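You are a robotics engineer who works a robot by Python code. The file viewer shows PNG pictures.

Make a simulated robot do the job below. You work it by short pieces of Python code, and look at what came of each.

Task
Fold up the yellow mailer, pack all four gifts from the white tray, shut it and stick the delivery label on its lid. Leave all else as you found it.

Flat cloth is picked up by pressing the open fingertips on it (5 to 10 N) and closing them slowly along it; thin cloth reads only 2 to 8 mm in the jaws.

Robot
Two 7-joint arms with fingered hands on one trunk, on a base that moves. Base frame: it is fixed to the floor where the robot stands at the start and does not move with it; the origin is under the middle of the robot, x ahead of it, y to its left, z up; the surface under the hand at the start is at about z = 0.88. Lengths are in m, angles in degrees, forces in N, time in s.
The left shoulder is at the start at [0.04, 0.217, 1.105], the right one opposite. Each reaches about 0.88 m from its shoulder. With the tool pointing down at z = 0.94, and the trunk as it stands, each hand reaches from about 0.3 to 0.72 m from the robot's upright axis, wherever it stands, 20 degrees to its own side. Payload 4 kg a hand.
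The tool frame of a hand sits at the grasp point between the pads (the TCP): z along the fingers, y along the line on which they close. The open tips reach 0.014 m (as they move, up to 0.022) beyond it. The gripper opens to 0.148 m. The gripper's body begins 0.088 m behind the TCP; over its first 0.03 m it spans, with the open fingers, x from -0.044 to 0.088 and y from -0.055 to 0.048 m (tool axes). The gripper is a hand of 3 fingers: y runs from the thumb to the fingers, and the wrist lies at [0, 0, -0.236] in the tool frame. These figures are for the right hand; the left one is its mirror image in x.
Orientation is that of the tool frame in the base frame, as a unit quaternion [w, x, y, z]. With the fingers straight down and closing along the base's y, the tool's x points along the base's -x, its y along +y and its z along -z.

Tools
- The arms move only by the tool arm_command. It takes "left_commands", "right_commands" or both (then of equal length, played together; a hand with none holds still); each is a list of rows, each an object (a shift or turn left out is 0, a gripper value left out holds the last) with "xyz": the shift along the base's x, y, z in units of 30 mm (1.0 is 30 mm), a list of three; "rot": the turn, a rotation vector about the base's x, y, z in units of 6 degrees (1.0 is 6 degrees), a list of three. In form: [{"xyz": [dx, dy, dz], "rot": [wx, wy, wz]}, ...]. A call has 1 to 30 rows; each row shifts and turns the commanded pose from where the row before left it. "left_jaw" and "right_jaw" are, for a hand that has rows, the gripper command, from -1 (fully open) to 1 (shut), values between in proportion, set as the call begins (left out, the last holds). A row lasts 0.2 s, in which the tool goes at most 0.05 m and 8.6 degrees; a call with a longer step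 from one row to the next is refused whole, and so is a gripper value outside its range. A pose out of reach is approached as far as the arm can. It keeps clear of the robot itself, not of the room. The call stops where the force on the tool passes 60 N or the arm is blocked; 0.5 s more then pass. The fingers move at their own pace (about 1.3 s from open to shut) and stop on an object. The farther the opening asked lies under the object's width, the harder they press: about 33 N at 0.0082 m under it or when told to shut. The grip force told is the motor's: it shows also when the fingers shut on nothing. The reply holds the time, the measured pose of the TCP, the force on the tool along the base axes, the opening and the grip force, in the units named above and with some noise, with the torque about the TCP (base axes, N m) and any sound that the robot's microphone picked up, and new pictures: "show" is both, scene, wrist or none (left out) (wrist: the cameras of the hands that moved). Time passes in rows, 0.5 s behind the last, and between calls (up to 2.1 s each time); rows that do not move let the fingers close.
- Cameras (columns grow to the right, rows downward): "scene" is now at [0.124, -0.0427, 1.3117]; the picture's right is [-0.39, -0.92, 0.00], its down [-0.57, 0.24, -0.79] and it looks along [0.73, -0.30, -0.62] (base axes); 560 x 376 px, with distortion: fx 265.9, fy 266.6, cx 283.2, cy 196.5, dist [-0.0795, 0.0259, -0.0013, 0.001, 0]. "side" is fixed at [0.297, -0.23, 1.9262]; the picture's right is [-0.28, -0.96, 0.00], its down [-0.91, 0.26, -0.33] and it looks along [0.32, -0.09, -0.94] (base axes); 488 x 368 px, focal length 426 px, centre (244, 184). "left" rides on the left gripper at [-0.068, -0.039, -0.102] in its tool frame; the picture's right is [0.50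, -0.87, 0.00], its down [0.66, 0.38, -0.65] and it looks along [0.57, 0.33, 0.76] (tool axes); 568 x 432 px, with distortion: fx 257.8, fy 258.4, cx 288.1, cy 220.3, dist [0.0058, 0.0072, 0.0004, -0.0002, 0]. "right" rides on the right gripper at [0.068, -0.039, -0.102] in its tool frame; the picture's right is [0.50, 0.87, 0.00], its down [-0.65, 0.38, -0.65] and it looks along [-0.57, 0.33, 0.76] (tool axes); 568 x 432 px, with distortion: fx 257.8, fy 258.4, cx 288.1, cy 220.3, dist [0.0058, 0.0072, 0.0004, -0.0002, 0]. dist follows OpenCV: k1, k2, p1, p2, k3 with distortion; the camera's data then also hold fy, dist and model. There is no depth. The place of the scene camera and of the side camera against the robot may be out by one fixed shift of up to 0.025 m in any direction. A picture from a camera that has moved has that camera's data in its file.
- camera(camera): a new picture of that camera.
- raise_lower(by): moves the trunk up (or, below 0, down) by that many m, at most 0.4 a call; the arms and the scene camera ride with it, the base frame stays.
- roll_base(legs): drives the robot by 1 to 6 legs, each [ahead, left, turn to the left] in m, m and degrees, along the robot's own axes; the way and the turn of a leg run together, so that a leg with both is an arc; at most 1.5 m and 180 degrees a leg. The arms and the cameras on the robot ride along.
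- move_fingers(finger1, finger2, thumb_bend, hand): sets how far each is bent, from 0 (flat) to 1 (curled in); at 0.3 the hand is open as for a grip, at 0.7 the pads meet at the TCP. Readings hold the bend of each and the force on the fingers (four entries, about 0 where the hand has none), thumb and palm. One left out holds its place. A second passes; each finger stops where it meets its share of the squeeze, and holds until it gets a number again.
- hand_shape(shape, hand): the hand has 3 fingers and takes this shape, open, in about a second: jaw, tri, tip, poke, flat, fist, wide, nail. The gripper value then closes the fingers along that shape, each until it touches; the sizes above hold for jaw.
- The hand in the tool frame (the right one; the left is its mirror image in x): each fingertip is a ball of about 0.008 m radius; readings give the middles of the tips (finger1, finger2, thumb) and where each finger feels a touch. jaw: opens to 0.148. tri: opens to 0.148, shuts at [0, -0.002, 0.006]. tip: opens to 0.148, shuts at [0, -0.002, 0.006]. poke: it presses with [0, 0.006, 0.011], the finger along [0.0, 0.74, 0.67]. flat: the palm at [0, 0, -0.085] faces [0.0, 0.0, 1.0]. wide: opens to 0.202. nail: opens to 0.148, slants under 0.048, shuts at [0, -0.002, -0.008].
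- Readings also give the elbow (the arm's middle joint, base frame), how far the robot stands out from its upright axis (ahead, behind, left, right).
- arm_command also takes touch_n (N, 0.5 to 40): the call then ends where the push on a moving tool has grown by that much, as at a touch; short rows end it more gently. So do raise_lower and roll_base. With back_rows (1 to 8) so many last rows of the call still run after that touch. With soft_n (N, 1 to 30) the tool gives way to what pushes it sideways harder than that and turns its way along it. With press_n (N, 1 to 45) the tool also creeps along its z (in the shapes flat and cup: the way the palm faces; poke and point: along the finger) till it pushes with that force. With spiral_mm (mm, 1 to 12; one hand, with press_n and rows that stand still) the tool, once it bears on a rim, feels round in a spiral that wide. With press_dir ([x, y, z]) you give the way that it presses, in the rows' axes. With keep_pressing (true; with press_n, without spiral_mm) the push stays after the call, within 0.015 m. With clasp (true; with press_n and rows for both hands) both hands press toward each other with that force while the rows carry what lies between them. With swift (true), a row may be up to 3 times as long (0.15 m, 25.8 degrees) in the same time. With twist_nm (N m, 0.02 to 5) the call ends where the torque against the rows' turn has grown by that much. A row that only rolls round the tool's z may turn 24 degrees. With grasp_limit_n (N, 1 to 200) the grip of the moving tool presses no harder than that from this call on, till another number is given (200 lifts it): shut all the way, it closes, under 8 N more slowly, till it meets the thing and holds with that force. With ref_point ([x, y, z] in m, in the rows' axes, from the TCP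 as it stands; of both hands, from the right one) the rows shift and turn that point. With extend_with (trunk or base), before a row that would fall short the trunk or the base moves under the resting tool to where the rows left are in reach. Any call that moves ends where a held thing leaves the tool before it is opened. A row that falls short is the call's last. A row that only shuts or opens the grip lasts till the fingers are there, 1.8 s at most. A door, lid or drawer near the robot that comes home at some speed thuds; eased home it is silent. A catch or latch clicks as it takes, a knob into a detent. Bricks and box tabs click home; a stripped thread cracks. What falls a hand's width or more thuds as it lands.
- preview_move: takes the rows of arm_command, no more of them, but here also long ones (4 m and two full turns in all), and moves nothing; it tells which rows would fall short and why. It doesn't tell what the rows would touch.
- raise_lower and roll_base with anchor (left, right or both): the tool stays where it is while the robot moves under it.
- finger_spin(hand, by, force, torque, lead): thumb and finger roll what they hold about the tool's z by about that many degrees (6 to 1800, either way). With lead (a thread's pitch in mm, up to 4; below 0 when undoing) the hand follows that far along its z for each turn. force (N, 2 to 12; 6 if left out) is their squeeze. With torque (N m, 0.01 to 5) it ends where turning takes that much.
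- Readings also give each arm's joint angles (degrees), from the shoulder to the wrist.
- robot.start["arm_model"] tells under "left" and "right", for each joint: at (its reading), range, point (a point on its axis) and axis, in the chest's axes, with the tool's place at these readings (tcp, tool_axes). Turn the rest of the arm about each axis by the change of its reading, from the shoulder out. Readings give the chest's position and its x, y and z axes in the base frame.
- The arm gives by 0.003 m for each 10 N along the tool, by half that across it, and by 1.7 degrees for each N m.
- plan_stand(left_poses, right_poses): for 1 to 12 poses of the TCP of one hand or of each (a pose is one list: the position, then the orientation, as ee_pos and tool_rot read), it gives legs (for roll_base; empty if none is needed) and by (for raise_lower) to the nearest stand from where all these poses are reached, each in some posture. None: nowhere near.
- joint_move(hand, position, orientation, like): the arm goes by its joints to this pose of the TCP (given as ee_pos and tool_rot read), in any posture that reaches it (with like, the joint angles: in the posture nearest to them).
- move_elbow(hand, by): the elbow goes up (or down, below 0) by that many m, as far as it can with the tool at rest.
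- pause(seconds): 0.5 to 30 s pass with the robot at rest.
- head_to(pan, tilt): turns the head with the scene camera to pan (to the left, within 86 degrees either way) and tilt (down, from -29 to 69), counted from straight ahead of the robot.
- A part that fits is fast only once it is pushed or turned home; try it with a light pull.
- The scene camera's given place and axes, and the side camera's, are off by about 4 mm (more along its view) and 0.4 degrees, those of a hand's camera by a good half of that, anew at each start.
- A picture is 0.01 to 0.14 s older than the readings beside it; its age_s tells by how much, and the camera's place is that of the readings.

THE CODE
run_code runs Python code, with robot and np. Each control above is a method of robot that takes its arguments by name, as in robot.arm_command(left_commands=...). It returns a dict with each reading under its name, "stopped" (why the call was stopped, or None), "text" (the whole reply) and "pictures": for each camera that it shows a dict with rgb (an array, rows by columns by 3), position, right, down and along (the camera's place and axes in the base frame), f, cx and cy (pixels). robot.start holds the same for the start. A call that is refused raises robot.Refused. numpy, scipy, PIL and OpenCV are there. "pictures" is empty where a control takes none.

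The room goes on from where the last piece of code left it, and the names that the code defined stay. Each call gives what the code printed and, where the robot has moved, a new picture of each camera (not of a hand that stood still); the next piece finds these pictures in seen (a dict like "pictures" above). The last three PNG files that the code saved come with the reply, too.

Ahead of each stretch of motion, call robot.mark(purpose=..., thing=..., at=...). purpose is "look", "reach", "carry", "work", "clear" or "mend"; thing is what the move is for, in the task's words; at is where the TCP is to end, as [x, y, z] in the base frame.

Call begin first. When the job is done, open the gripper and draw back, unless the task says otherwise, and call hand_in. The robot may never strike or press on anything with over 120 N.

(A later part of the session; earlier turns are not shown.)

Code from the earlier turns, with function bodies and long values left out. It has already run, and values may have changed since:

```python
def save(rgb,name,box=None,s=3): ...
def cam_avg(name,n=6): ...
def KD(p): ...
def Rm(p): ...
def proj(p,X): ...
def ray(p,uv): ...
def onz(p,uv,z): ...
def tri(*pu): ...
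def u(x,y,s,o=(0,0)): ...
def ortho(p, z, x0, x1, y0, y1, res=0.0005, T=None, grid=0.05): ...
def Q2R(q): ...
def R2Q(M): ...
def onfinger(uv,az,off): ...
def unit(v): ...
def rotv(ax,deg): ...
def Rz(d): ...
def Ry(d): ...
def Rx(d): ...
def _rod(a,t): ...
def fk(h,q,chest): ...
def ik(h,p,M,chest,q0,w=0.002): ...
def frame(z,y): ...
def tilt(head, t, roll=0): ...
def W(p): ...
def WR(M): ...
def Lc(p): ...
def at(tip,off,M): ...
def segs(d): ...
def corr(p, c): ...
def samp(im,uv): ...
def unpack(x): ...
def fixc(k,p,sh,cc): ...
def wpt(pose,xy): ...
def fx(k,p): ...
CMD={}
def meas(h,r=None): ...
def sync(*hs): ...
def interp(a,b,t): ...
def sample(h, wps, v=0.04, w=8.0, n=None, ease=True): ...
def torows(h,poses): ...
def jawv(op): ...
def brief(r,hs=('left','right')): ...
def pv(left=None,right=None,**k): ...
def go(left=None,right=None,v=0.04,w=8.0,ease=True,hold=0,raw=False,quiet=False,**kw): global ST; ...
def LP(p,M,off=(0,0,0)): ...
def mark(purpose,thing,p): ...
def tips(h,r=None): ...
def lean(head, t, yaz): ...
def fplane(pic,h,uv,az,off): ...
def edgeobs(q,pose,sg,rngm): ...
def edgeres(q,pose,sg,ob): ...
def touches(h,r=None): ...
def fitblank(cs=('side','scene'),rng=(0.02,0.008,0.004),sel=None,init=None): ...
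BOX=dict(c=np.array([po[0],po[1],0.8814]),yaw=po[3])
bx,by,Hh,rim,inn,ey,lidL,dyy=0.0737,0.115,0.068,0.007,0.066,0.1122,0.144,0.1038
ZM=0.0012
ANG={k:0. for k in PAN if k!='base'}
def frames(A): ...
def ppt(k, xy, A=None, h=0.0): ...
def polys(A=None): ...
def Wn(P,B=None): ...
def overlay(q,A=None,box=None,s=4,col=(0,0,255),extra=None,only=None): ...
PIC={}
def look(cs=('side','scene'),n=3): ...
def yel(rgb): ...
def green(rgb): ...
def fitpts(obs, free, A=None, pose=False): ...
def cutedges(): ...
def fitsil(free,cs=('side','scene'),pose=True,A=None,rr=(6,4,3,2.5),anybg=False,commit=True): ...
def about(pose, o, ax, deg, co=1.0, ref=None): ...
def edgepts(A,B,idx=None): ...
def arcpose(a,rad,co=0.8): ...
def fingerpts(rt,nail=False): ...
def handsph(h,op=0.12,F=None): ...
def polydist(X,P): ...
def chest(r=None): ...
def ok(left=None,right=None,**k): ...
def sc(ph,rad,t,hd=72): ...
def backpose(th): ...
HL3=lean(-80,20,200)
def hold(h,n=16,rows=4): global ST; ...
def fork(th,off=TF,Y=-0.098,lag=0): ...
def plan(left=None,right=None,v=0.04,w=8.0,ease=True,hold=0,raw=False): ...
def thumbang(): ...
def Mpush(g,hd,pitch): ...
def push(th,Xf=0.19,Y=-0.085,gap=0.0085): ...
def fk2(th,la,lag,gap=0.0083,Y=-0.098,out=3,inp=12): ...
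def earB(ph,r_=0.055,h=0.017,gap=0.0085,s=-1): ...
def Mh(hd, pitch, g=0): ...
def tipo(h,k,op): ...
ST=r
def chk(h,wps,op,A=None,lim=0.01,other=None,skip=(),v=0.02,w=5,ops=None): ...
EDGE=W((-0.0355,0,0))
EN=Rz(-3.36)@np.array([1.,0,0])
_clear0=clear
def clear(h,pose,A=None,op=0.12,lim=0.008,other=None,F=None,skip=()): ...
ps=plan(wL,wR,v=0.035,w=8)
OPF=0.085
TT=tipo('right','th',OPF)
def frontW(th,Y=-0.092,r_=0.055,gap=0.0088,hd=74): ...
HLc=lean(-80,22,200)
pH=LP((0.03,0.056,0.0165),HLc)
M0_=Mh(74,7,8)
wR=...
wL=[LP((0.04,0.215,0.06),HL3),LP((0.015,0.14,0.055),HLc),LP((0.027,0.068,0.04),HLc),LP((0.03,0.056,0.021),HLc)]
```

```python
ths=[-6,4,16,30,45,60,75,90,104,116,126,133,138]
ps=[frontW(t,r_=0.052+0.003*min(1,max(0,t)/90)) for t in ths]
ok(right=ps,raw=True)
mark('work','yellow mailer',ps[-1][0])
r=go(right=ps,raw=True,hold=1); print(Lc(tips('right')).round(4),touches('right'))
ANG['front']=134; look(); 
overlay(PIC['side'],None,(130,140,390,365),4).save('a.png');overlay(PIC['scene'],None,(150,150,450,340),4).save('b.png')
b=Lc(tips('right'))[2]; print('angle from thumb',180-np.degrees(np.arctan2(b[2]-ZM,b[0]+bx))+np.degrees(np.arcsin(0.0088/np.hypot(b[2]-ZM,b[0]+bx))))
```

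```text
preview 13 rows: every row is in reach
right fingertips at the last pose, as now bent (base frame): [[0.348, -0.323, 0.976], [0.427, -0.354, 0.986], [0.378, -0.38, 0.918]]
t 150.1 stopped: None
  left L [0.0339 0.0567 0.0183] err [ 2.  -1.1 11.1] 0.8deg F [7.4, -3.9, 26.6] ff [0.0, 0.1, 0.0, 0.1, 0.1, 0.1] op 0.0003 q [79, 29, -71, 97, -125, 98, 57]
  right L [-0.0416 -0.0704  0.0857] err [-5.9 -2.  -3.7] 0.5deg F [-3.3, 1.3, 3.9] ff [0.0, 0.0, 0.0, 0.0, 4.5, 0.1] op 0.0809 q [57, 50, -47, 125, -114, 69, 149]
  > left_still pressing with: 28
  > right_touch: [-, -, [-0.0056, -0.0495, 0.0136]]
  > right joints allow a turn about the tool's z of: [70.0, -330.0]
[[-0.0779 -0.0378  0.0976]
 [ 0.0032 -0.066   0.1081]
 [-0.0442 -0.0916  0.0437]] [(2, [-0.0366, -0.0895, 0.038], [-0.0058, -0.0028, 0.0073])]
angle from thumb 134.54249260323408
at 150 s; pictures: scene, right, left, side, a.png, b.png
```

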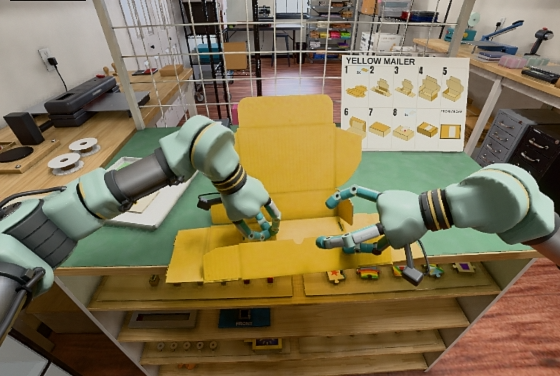

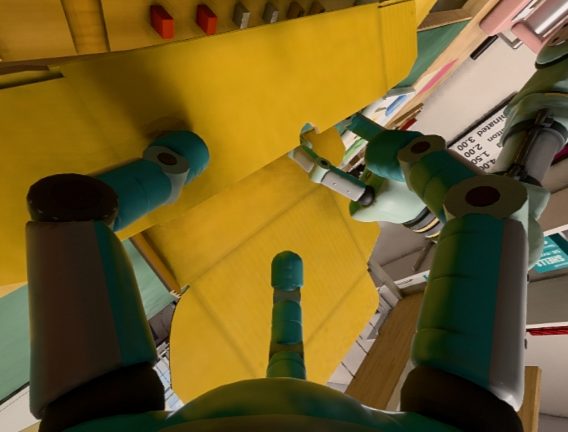

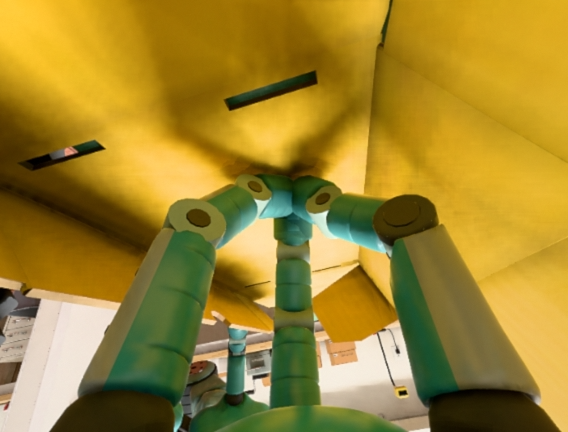

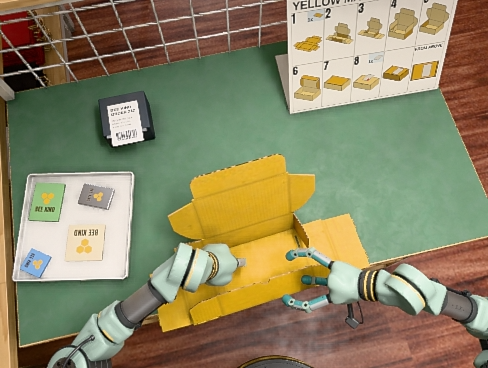

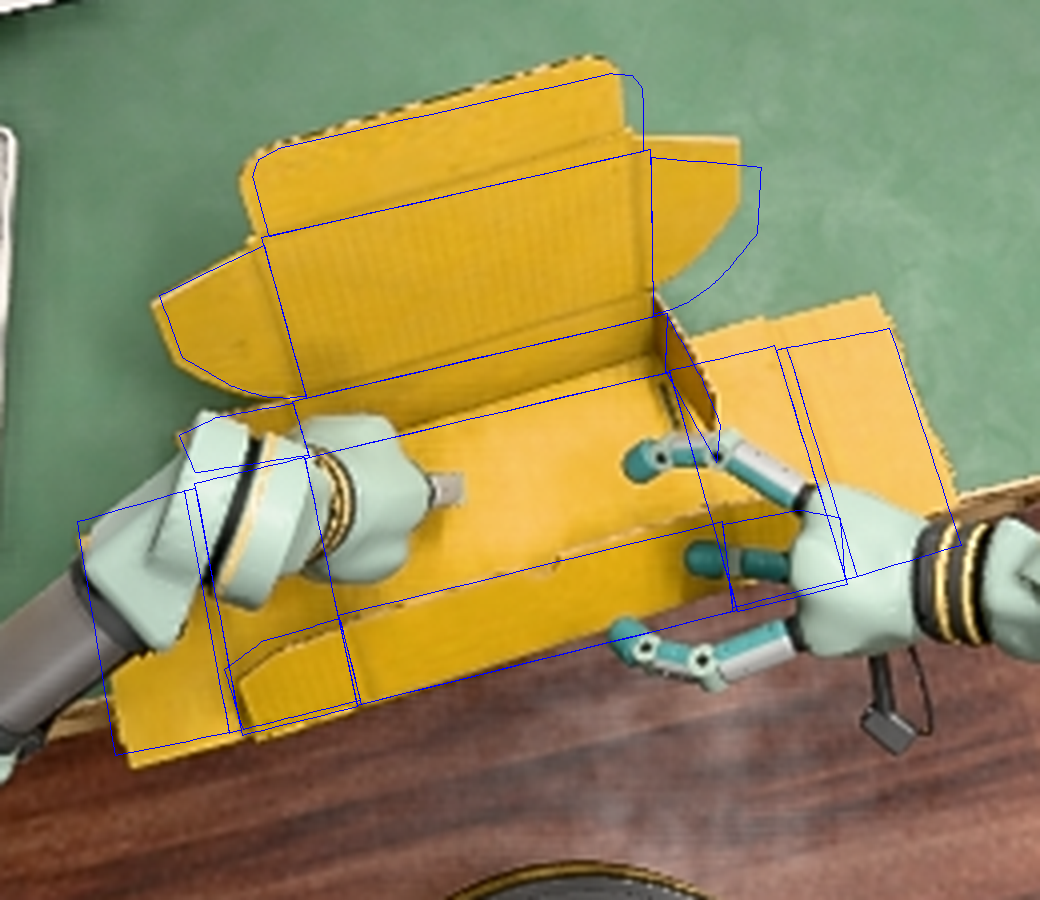

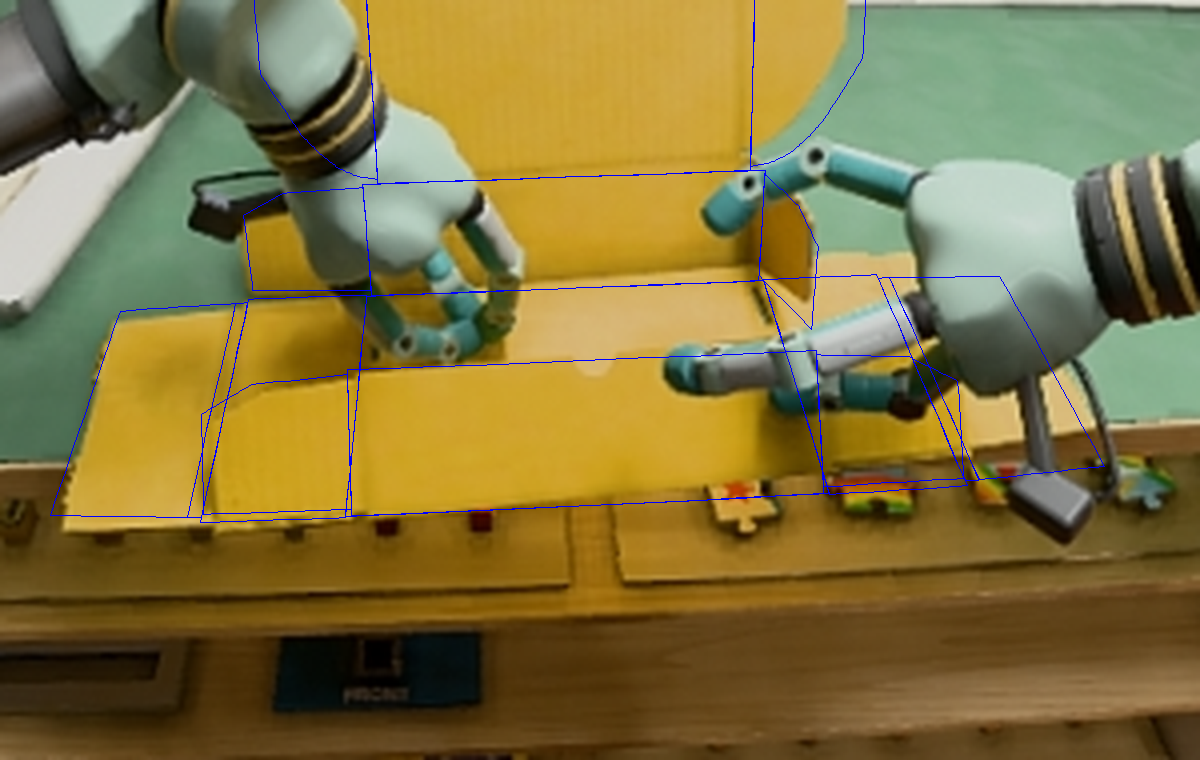

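```python
def yawabout(p,deg):
    o=W(p); BOX['c']=o+Rz(deg)@(BOX['c']-o); BOX['yaw']+=deg
yawabout((0.032,0.057,0),3.5); ANG['front']=125
fitsil(['back','lid','dustR','dustL'],rr=(6,4,3,2.5))
print(BOX); b=Lc(tips('right'))[2]; print(b,'angle from thumb',180-np.degrees(np.arctan2(b[2]-ZM,b[0]+bx))+np.degrees(np.arcsin(0.0098/np.hypot(b[2]-ZM,b[0]+bx))))
overlay(PIC['side'],None,(130,140,390,365),4).save('a.png');overlay(PIC['scene'],None,(150,150,450,340),4).save('b.png')
```

```text
{'back': '71.6±0.9', 'lid': '-5.3±1.2', 'dustR': '5.9±1.2', 'dustL': '-0.5±1.3', 'dx': '4.0±0.4', 'dy': '-1.9±0.2', 'dyaw': '0.4±0.1'} [('side', 156), ('scene', 89)] rms 0.53
{'c': array([ 0.434 , -0.2927,  0.88  ]), 'yaw': np.float64(1.0758731722169792)}
[-0.0577 -0.0843  0.0437] angle from thumb 123.10132787877733
at 150 s; pictures: a.png, b.png
```

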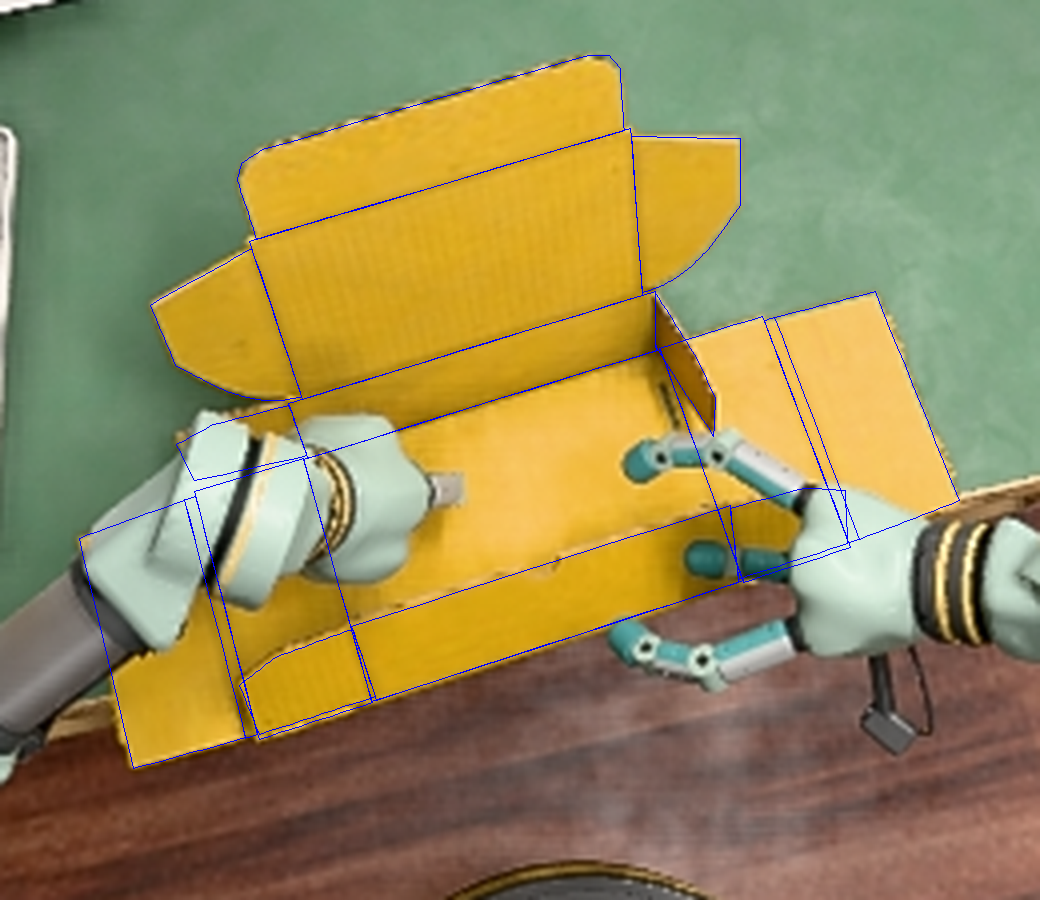

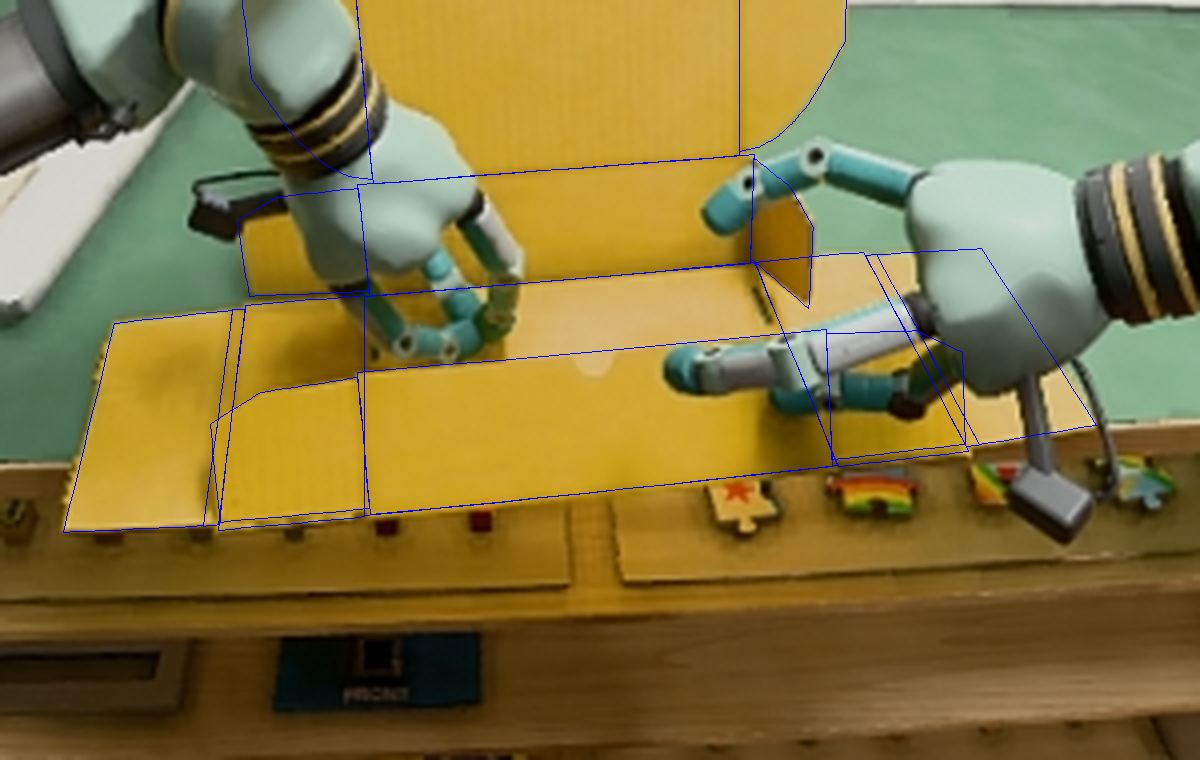

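```python
b0=tips('right')[2]; p0,M0=CMD['right']
ps=[]
for t,Y,r_ in ((128,-0.079,0.045),(132,-0.073,0.045),(136,-0.068,0.045),(139,-0.065,0.045)):
    b=W(ppt('front',(-bx-r_,Y),dict(ANG,front=t),-0.0098)); ps.append((p0+(b-b0),M0))
print(clear('right',(meas('right')[0]+ps[-1][0]-p0,M0),dict(ANG,front=138),OPF,0.008,(meas('left'),0.0)))
print(clear('left',meas('left'),dict(ANG,front=139),0.0,0.015,skip=('base',)))
ok(right=ps,raw=True)
mark('work','yellow mailer',ps[-1][0])
r=go(right=ps,raw=True,hold=1)
ANG['front']=137; look(); fitsil(['back','lid','dustR','dustL'],rr=(6,4,3,2.5))
b=Lc(tips('right'))[2]; print(b,'angle from thumb',180-np.degrees(np.arctan2(b[2]-ZM,b[0]+bx))+np.degrees(np.arcsin(0.0098/np.hypot(b[2]-ZM,b[0]+bx))))
overlay(PIC['side'],None,(130,140,390,365),4).save('a.png');overlay(PIC['scene'],None,(150,150,450,340),4).save('b.png')
```

```text
{'thd-front': 1, 'thT-front': -1}
{'f1p-front': 12, 'f1m-front': 12, 'thm-back': 13, 'f1d-table': 5, 'f1T-table': 3, 'f2d-table': 12, 'f2T-table': 8, 'thd-table': 8, 'thT-table': 5}
preview 4 rows: every row is in reach
right fingertips at the last pose, as now bent (base frame): [[0.359, -0.303, 0.971], [0.439, -0.335, 0.98], [0.39, -0.36, 0.914]]
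t 151.9 stopped: None
  left L [0.0304 0.0585 0.0183] err [ 2.1 -1.  11.1] 0.8deg F [6.6, -1.4, 28.1] ff [0.1, 0.0, 0.0, 0.0, 0.0, 0.0] op 0.0003 q [79, 29, -71, 96, -125, 98, 57]
  right L [-0.0459 -0.047   0.0828] err [-9.7 -5.  -1. ] 1.0deg F [-8.8, -6.2, 6.9] ff [0.0, 0.1, 0.1, 0.1, 12.4, 0.1] op 0.0845 q [59, 47, -49, 123, -117, 71, 151]
  > left_still pressing with: 28
  > right_touch: [-, -, [-0.0054, -0.0548, 0.0132]]
  > right joints allow a turn about the tool's z of: [60.0, -330.0]
{'back': '71.3±0.9', 'lid': '-4.9±1.2', 'dustR': '6.3±1.2', 'dustL': '-0.2±1.3', 'dx': '0.2±0.4', 'dy': '0.1±0.2', 'dyaw': '0.1±0.1'} [('side', 160), ('scene', 92)] rms 0.53
[-0.0518 -0.0709  0.0384] angle from thumb 133.63384539654777
at 152 s; pictures: scene, right, side, a.png, b.png
```

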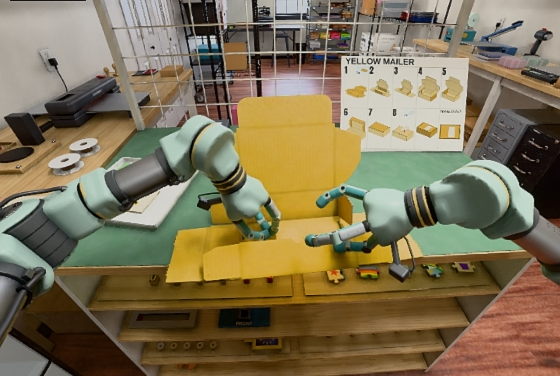

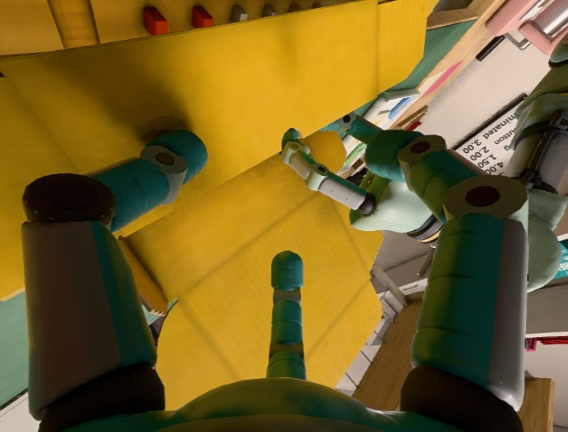

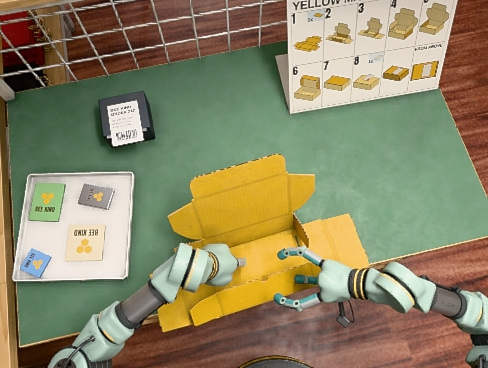

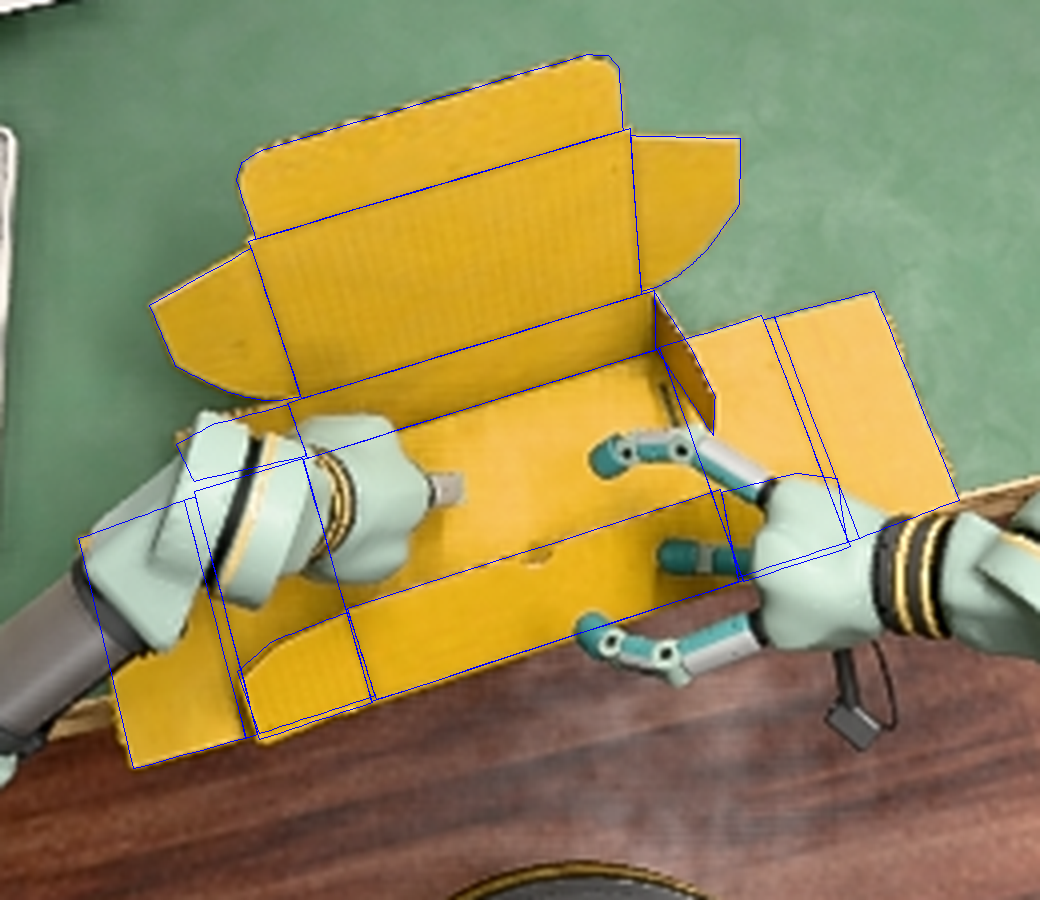

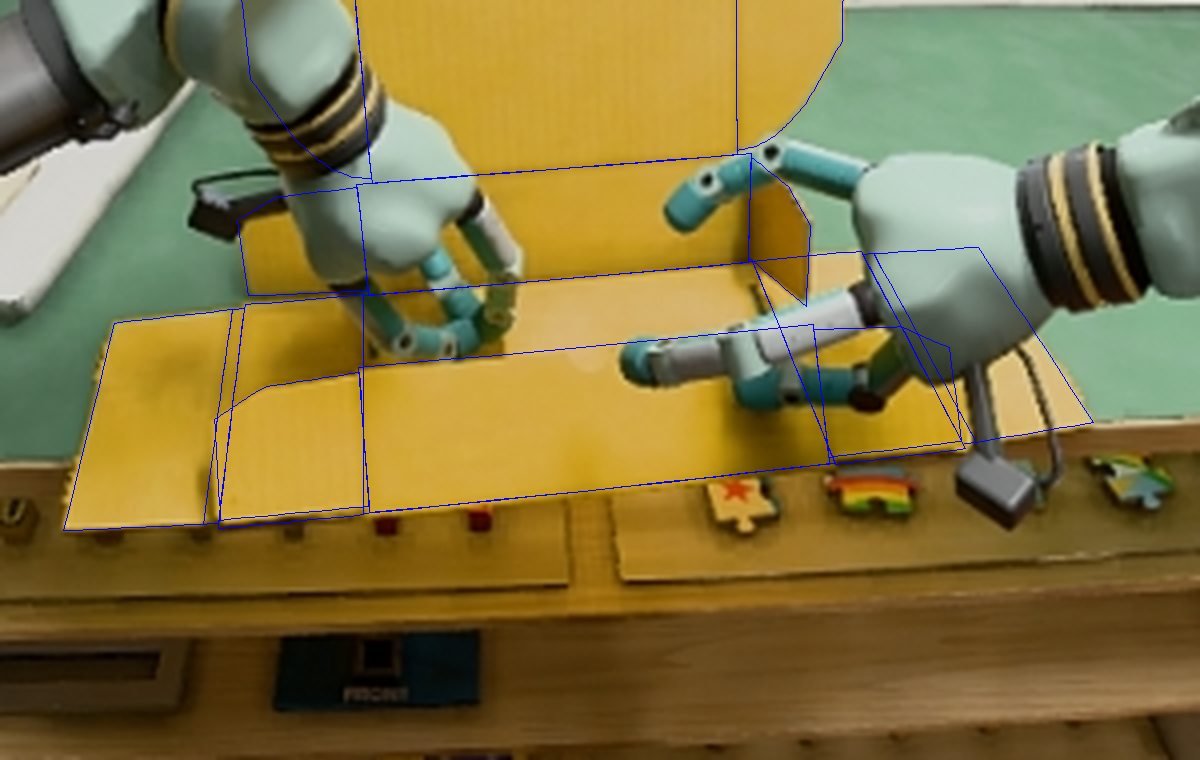

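```python
OPE=0.11; TEo=tipo('right','th',OPE)
def earF(ph,h_='right',r_=0.054,h=0.018,gap=0.009,A=None):
    s=-1 if h_=='right' else 1; k='eFR' if s<0 else 'eFL'
    b=ppt(k,(-bx-h,s*(ey+r_)),dict(A or ANG,**{k:ph}),-gap); f=np.clip(ph/160,0,1)
    return LP(b,Mh(-s*(72+30*f),30+12*f,-s*(8+6*f)),TEo)
ANG['front']=68; pL=meas('left')
for ph in (0,20,45,70,90,110,135,150,165):
    p=earF(ph); q,e,a=ik('right',*p,chest(),ST['right_joint angles']); print(ph,Lc(p[0]+p[1]@TEo).round(3),q.round().astype(int).tolist(),round(e*1000),clear('right',p,dict(ANG,eFR=ph),OPE,0.012,(pL,0.0)))
def bk(t,Y,r_,M,gap=0.0098,op=OPF): return LP(ppt('front',(-bx-r_,Y),dict(ANG,front=t),-gap),M,tipo('right','th',op))
Mn=WR(np.eye(3)).T@CMD['right'][1]
wR=[bk(128,-0.072,0.045,Mn),bk(105,-0.08,0.045,Mh(67,32,8),op=0.095),bk(80,-0.095,0.042,Mh(70,30,8),op=0.105),bk(58,-0.125,0.032,Mh(72,30,8),gap=0.013,op=OPE),earF(0,gap=0.02)]
for w_,t in zip(wR,(128,105,80,68,68)): print(clear('right',w_,dict(ANG,front=t),0.1,0.012))
ok(right=wR,v=0.022,w=6)
```

```text
0 [-0.089 -0.166  0.015] [44, 60, -35, 116, -89, 72, 114] 0 {'thm-eFR': 2, 'thd-eFR': 0, 'thT-eFR': 0, 'thT-outR': 11}
20 [-0.071 -0.166  0.022] [50, 56, -38, 111, -90, 79, 108] 0 {'thm-eFR': 7, 'thd-eFR': 1, 'thT-eFR': 0, 'thT-outR': 12}
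45 [-0.051 -0.157  0.03 ] [56, 51, -42, 105, -91, 86, 102] 0 {'thd-eFR': 2, 'thT-eFR': 0}
70 [-0.036 -0.139  0.036] [62, 47, -46, 100, -93, 91, 97] 0 {'thd-eFR': 3, 'thT-eFR': 1}
90 [-0.03  -0.121  0.038] [65, 44, -49, 98, -94, 93, 94] 0 {'thd-eFR': 3, 'thT-eFR': 0}
110 [-0.031 -0.102  0.038] [67, 41, -52, 97, -95, 95, 92] 0 {'thd-eFR': 3, 'thT-eFR': 0}
135 [-0.039 -0.08   0.035] [69, 39, -54, 98, -95, 96, 90] 0 {'thd-eFR': 3, 'thT-eFR': 1}
150 [-0.048 -0.07   0.031] [69, 38, -56, 99, -96, 97, 89] 0 {'thd-eFR': 3, 'thT-eFR': 1}
165 [-0.059 -0.062  0.026] [69, 38, -57, 102, -96, 97, 89] 0 {'thd-eFR': 2, 'thT-eFR': 0}
{'thd-front': 1, 'thT-front': -2}
{'thm-front': 12, 'thd-front': 2, 'thT-front': 1}
{'thm-front': 5, 'thd-front': 1, 'thT-front': 1, 'thm-eFR': 5, 'thd-eFR': 5}
{'thT-front': 11, 'thp-eFR': 12, 'thm-eFR': 8, 'thd-eFR': 8, 'thT-eFR': 8}
{'thm-eFR': 11, 'thd-eFR': 10, 'thT-eFR': 10}
preview 8 rows: every row is in reach
right fingertips at the last pose, as now bent (base frame): [[0.293, -0.408, 0.955], [0.376, -0.426, 0.965], [0.334, -0.455, 0.896]]
at 152 s; pictures: scene, side
```

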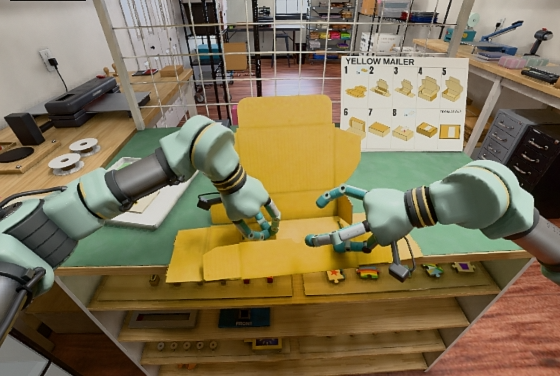

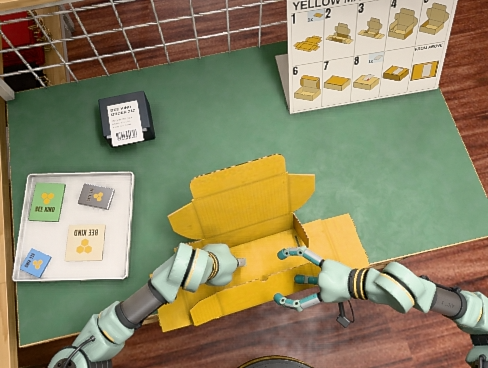

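```python
OPE=0.085; TEo=tipo('right','th',OPE)
for ph in (0,20,45,70,90,110,135,150,165):
    p=earF(ph); print(ph,clear('right',p,dict(ANG,eFR=ph),OPE,0.016,(pL,0.0)))
```

```text
0 {'thm-eFR': 4, 'thd-eFR': 0, 'thT-eFR': 0, 'thd-outR': 12, 'thT-outR': 11}
20 {'f1T-front': 15, 'thm-eFR': 9, 'thd-eFR': 1, 'thT-eFR': 0, 'thd-outR': 13, 'thT-outR': 12}
45 {'f1d-front': 15, 'f1T-front': 13, 'f1T-eFR': 15, 'thm-eFR': 15, 'thd-eFR': 2, 'thT-eFR': 0}
70 {'thd-eFR': 3, 'thT-eFR': 1}
90 {'thd-eFR': 4, 'thT-eFR': 0}
110 {'thd-eFR': 4, 'thT-eFR': 0}
135 {'f1d-front': 13, 'f1T-front': 11, 'thd-eFR': 3, 'thT-eFR': 1}
150 {'f1d-front': 14, 'f1T-front': 13, 'thd-eFR': 3, 'thT-eFR': 1}
165 {'thd-front': 15, 'thT-front': 14, 'thm-eFR': 15, 'thd-eFR': 2, 'thT-eFR': 0}
at 152 s; pictures: none, as the robot has not moved
```

```python
wR=[bk(128,-0.072,0.045,Mn),bk(105,-0.08,0.045,Mh(67,32,8)),bk(80,-0.095,0.042,Mh(70,30,8)),bk(58,-0.125,0.032,Mh(72,30,8),gap=0.013),earF(0,gap=0.017)]
ok(right=wR,v=0.02,w=6)
mark('reach','yellow mailer',wR[-1][0])
r=go(right=wR,v=0.02,w=6); print(Lc(tips('right')).round(4))
look(); fitsil(['back','lid','dustR','dustL','front','eFL'],anybg=True)
overlay(PIC['side'],None,(130,140,390,365),4).save('a.png');overlay(PIC['scene'],None,(150,150,450,340),4).save('b.png')
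```

```text
preview 9 rows: every row is in reach
right fingertips at the last pose, as now bent (base frame): [[0.295, -0.414, 0.946], [0.379, -0.433, 0.956], [0.336, -0.462, 0.886]]
t 155.1 stopped: None
  left L [0.0303 0.0583 0.0183] err [ 2.1 -1.  11.1] 0.7deg F [5.4, -4.0, 28.2] ff [0.0, 0.1, 0.0, 0.0, 0.0, 0.0] op 0.0003 q [79, 29, -71, 97, -125, 98, 57]
  right L [-0.1022 -0.146   0.052 ] err [-5.4 -0.9 -5.8] 0.6deg F [0.1, 0.7, -0.9] ff [0.1, 0.0, 0.0, 0.0, 0.1, 0.0] op 0.085 q [41, 64, -38, 119, -85, 66, 112]
  > left_still pressing with: 28
  > right joints allow a turn about the tool's z of: [60.0, -280.0]
[[-0.1419 -0.1182  0.0651]
 [-0.0586 -0.1385  0.0759]
 [-0.1024 -0.1665  0.0059]]
{'back': '71.8±0.8', 'lid': '-6.1±1.1', 'dustR': '5.5±1.1', 'dustL': '-2.0±1.2', 'front': '68.9±0.9', 'eFL': '-0.0±35.0', 'dx': '-1.2±0.3', 'dy': '-0.2±0.2', 'dyaw': '0.1±0.1'} [('side', 181), ('scene', 152)] rms 0.61
at 155 s; pictures: scene, right, side, a.png, b.png
```

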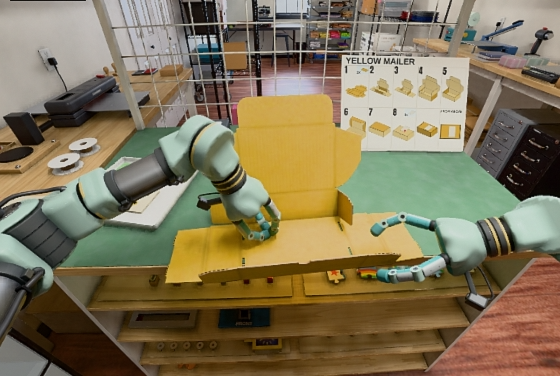

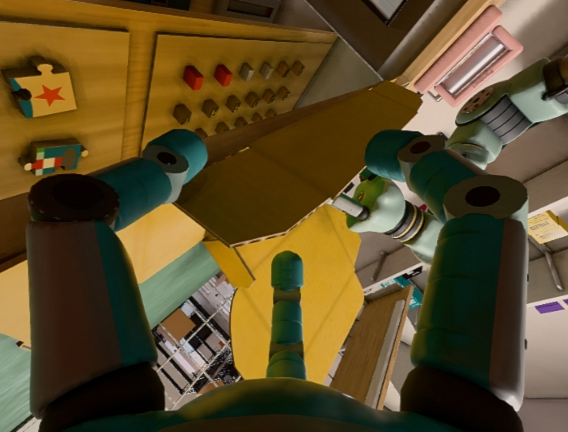

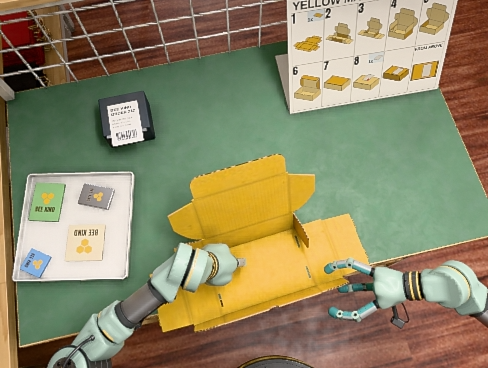

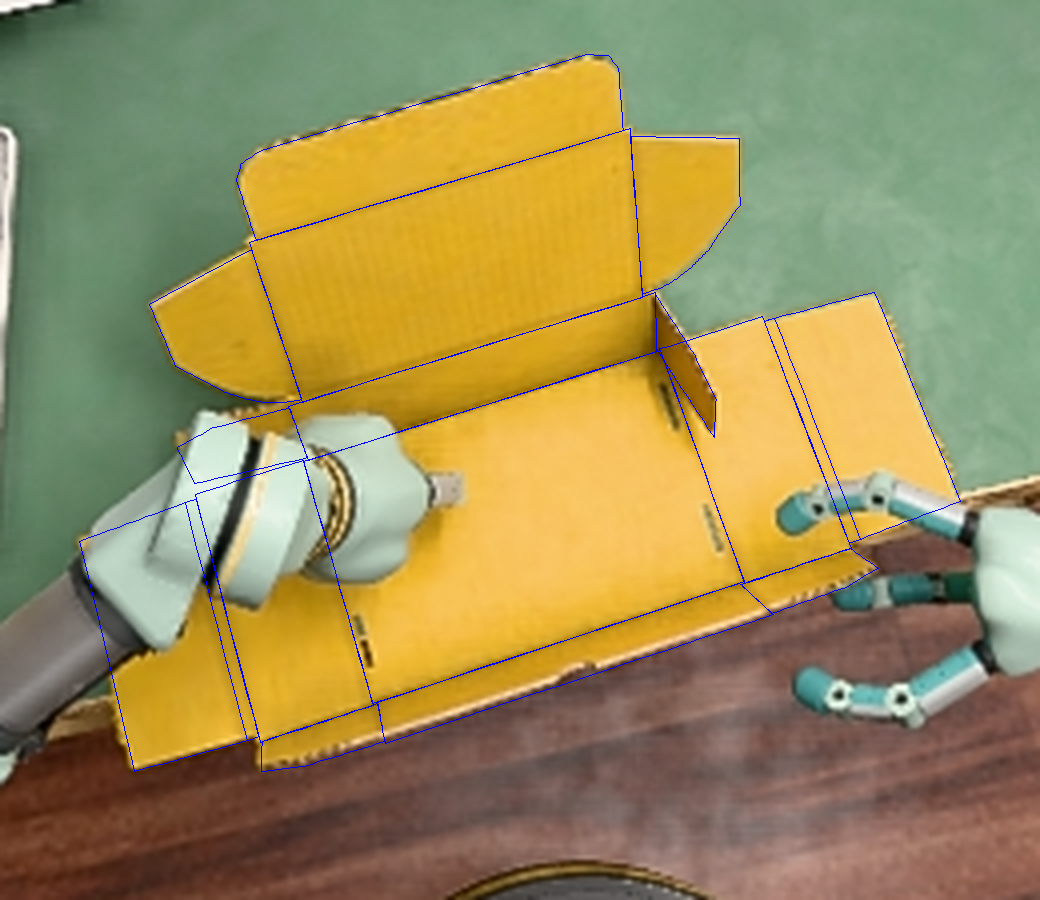

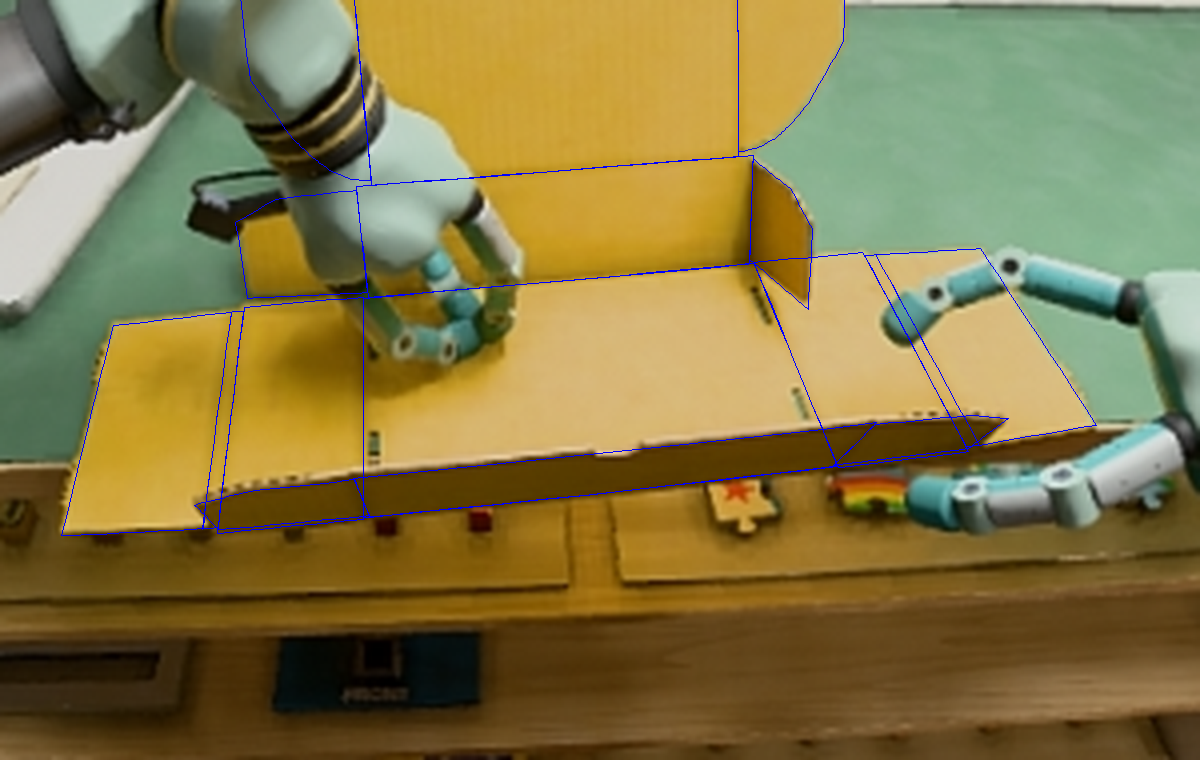

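```python
ANG['eFL']=0.; sync('right')
phs=[0,14,32,52,72,92,112,130,145,157,165]
ps=[earF(p) for p in phs]
ok(right=ps,raw=True)
mark('work','yellow mailer',ps[-1][0])
r=go(right=ps,raw=True,hold=1); print(Lc(tips('right')).round(4),touches('right'))
ANG['eFR']=163
look(); fitsil(['back','lid','dustR','dustL','front'],anybg=True)
overlay(PIC['side'],None,(130,140,390,365),4).save('a.png');overlay(PIC['scene'],None,(150,150,450,340),4).save('b.png')
```

```text
preview 11 rows: every row is in reach
right fingertips at the last pose, as now bent (base frame): [[0.308, -0.33, 0.953], [0.385, -0.297, 0.969], [0.376, -0.358, 0.906]]
t 157.9 stopped: None
  left L [0.0315 0.0585 0.0183] err [ 2.1 -0.9 11.1] 0.8deg F [6.4, -3.6, 29.2] ff [0.1, 0.1, 0.1, 0.0, 0.0, 0.0] op 0.0003 q [79, 29, -71, 97, -125, 98, 57]
  right L [-0.0757 -0.0389  0.0663] err [ 1.2 -1.7 -0.3] 0.2deg F [1.0, -0.7, 0.0] ff [0.0, 0.0, 0.0, 0.0, 0.7, 0.0] op 0.0839 q [69, 39, -58, 102, -95, 95, 88]
  > left_still pressing with: 28
  > right_touch: [-, -, [0.0051, -0.0506, 0.0116]]
  > right joints allow a turn about the tool's z of: [80.0, -260.0]
[[-0.1255 -0.0358  0.0719]
 [-0.0467 -0.0043  0.0884]
 [-0.058  -0.0634  0.0259]] [(2, [-0.0632, -0.0619, 0.0212], [0.0051, -0.0006, 0.005])]
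{'back': '72.1±1.0', 'lid': '-6.3±1.4', 'dustR': '5.2±1.3', 'dustL': '-2.0±1.3', 'front': '73.2±1.2', 'dx': '0.1±0.3', 'dy': '0.4±0.2', 'dyaw': '-0.1±0.1'} [('side', 194), ('scene', 138)] rms 0.66
at 158 s; pictures: scene, right, side, a.png, b.png
```

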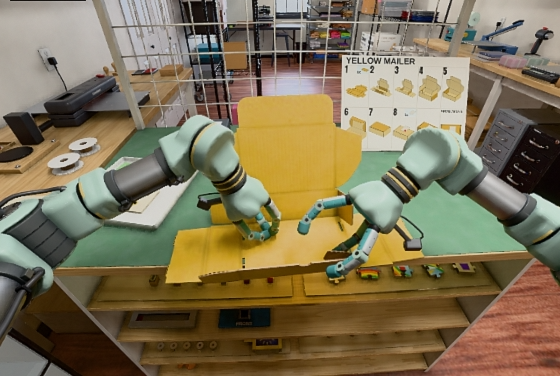

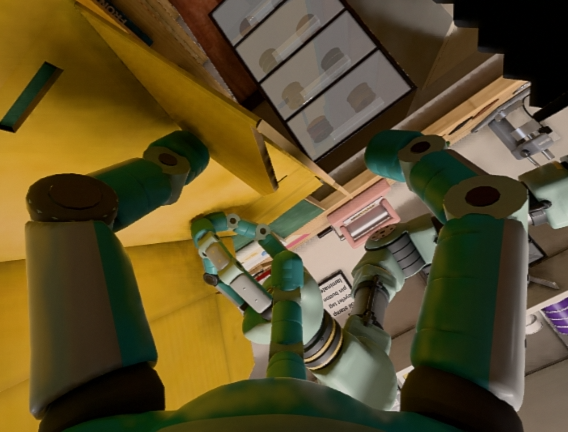

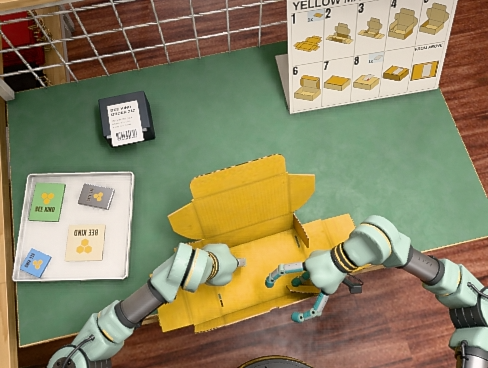

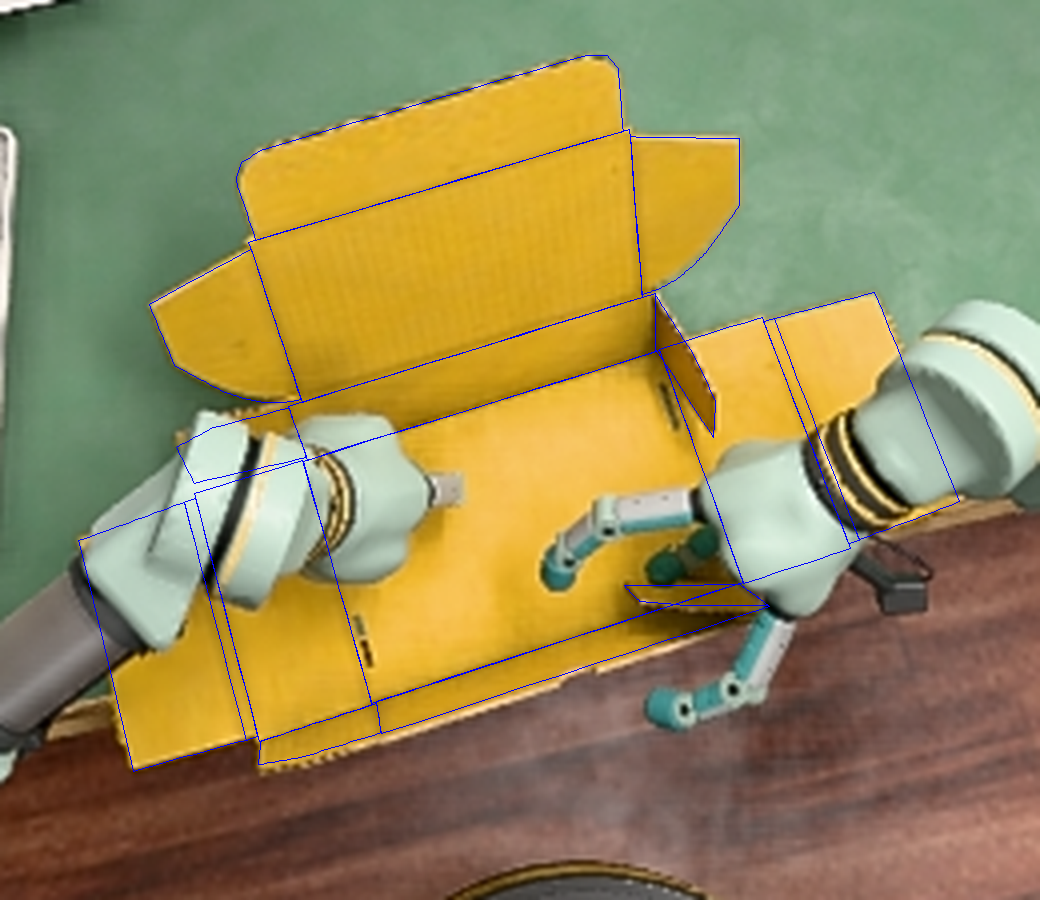

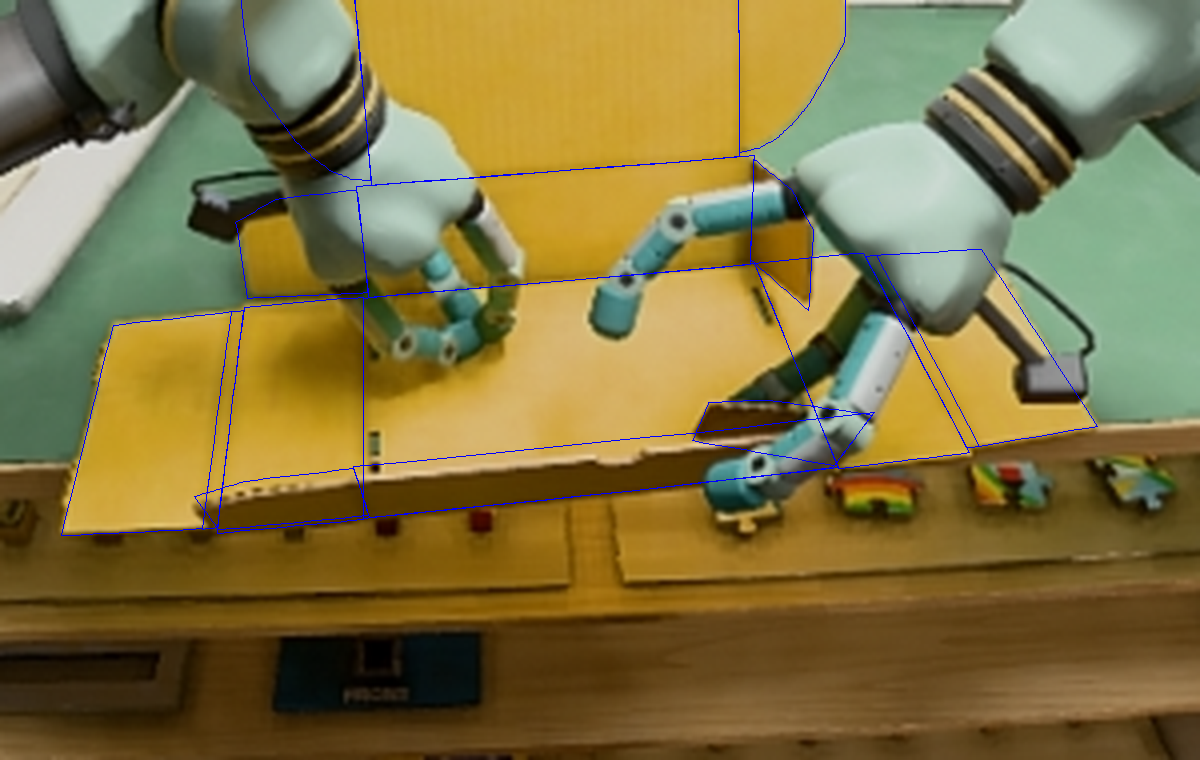

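```python
ANG['front']=67
im=ortho(PIC['side'],0.90,0.40,0.90,-0.15,0.40,res=0.0005); im.save('o.png')
SIDE_T=dict(PIC['side'])
```

```text
at 158 s; pictures: o.png
```

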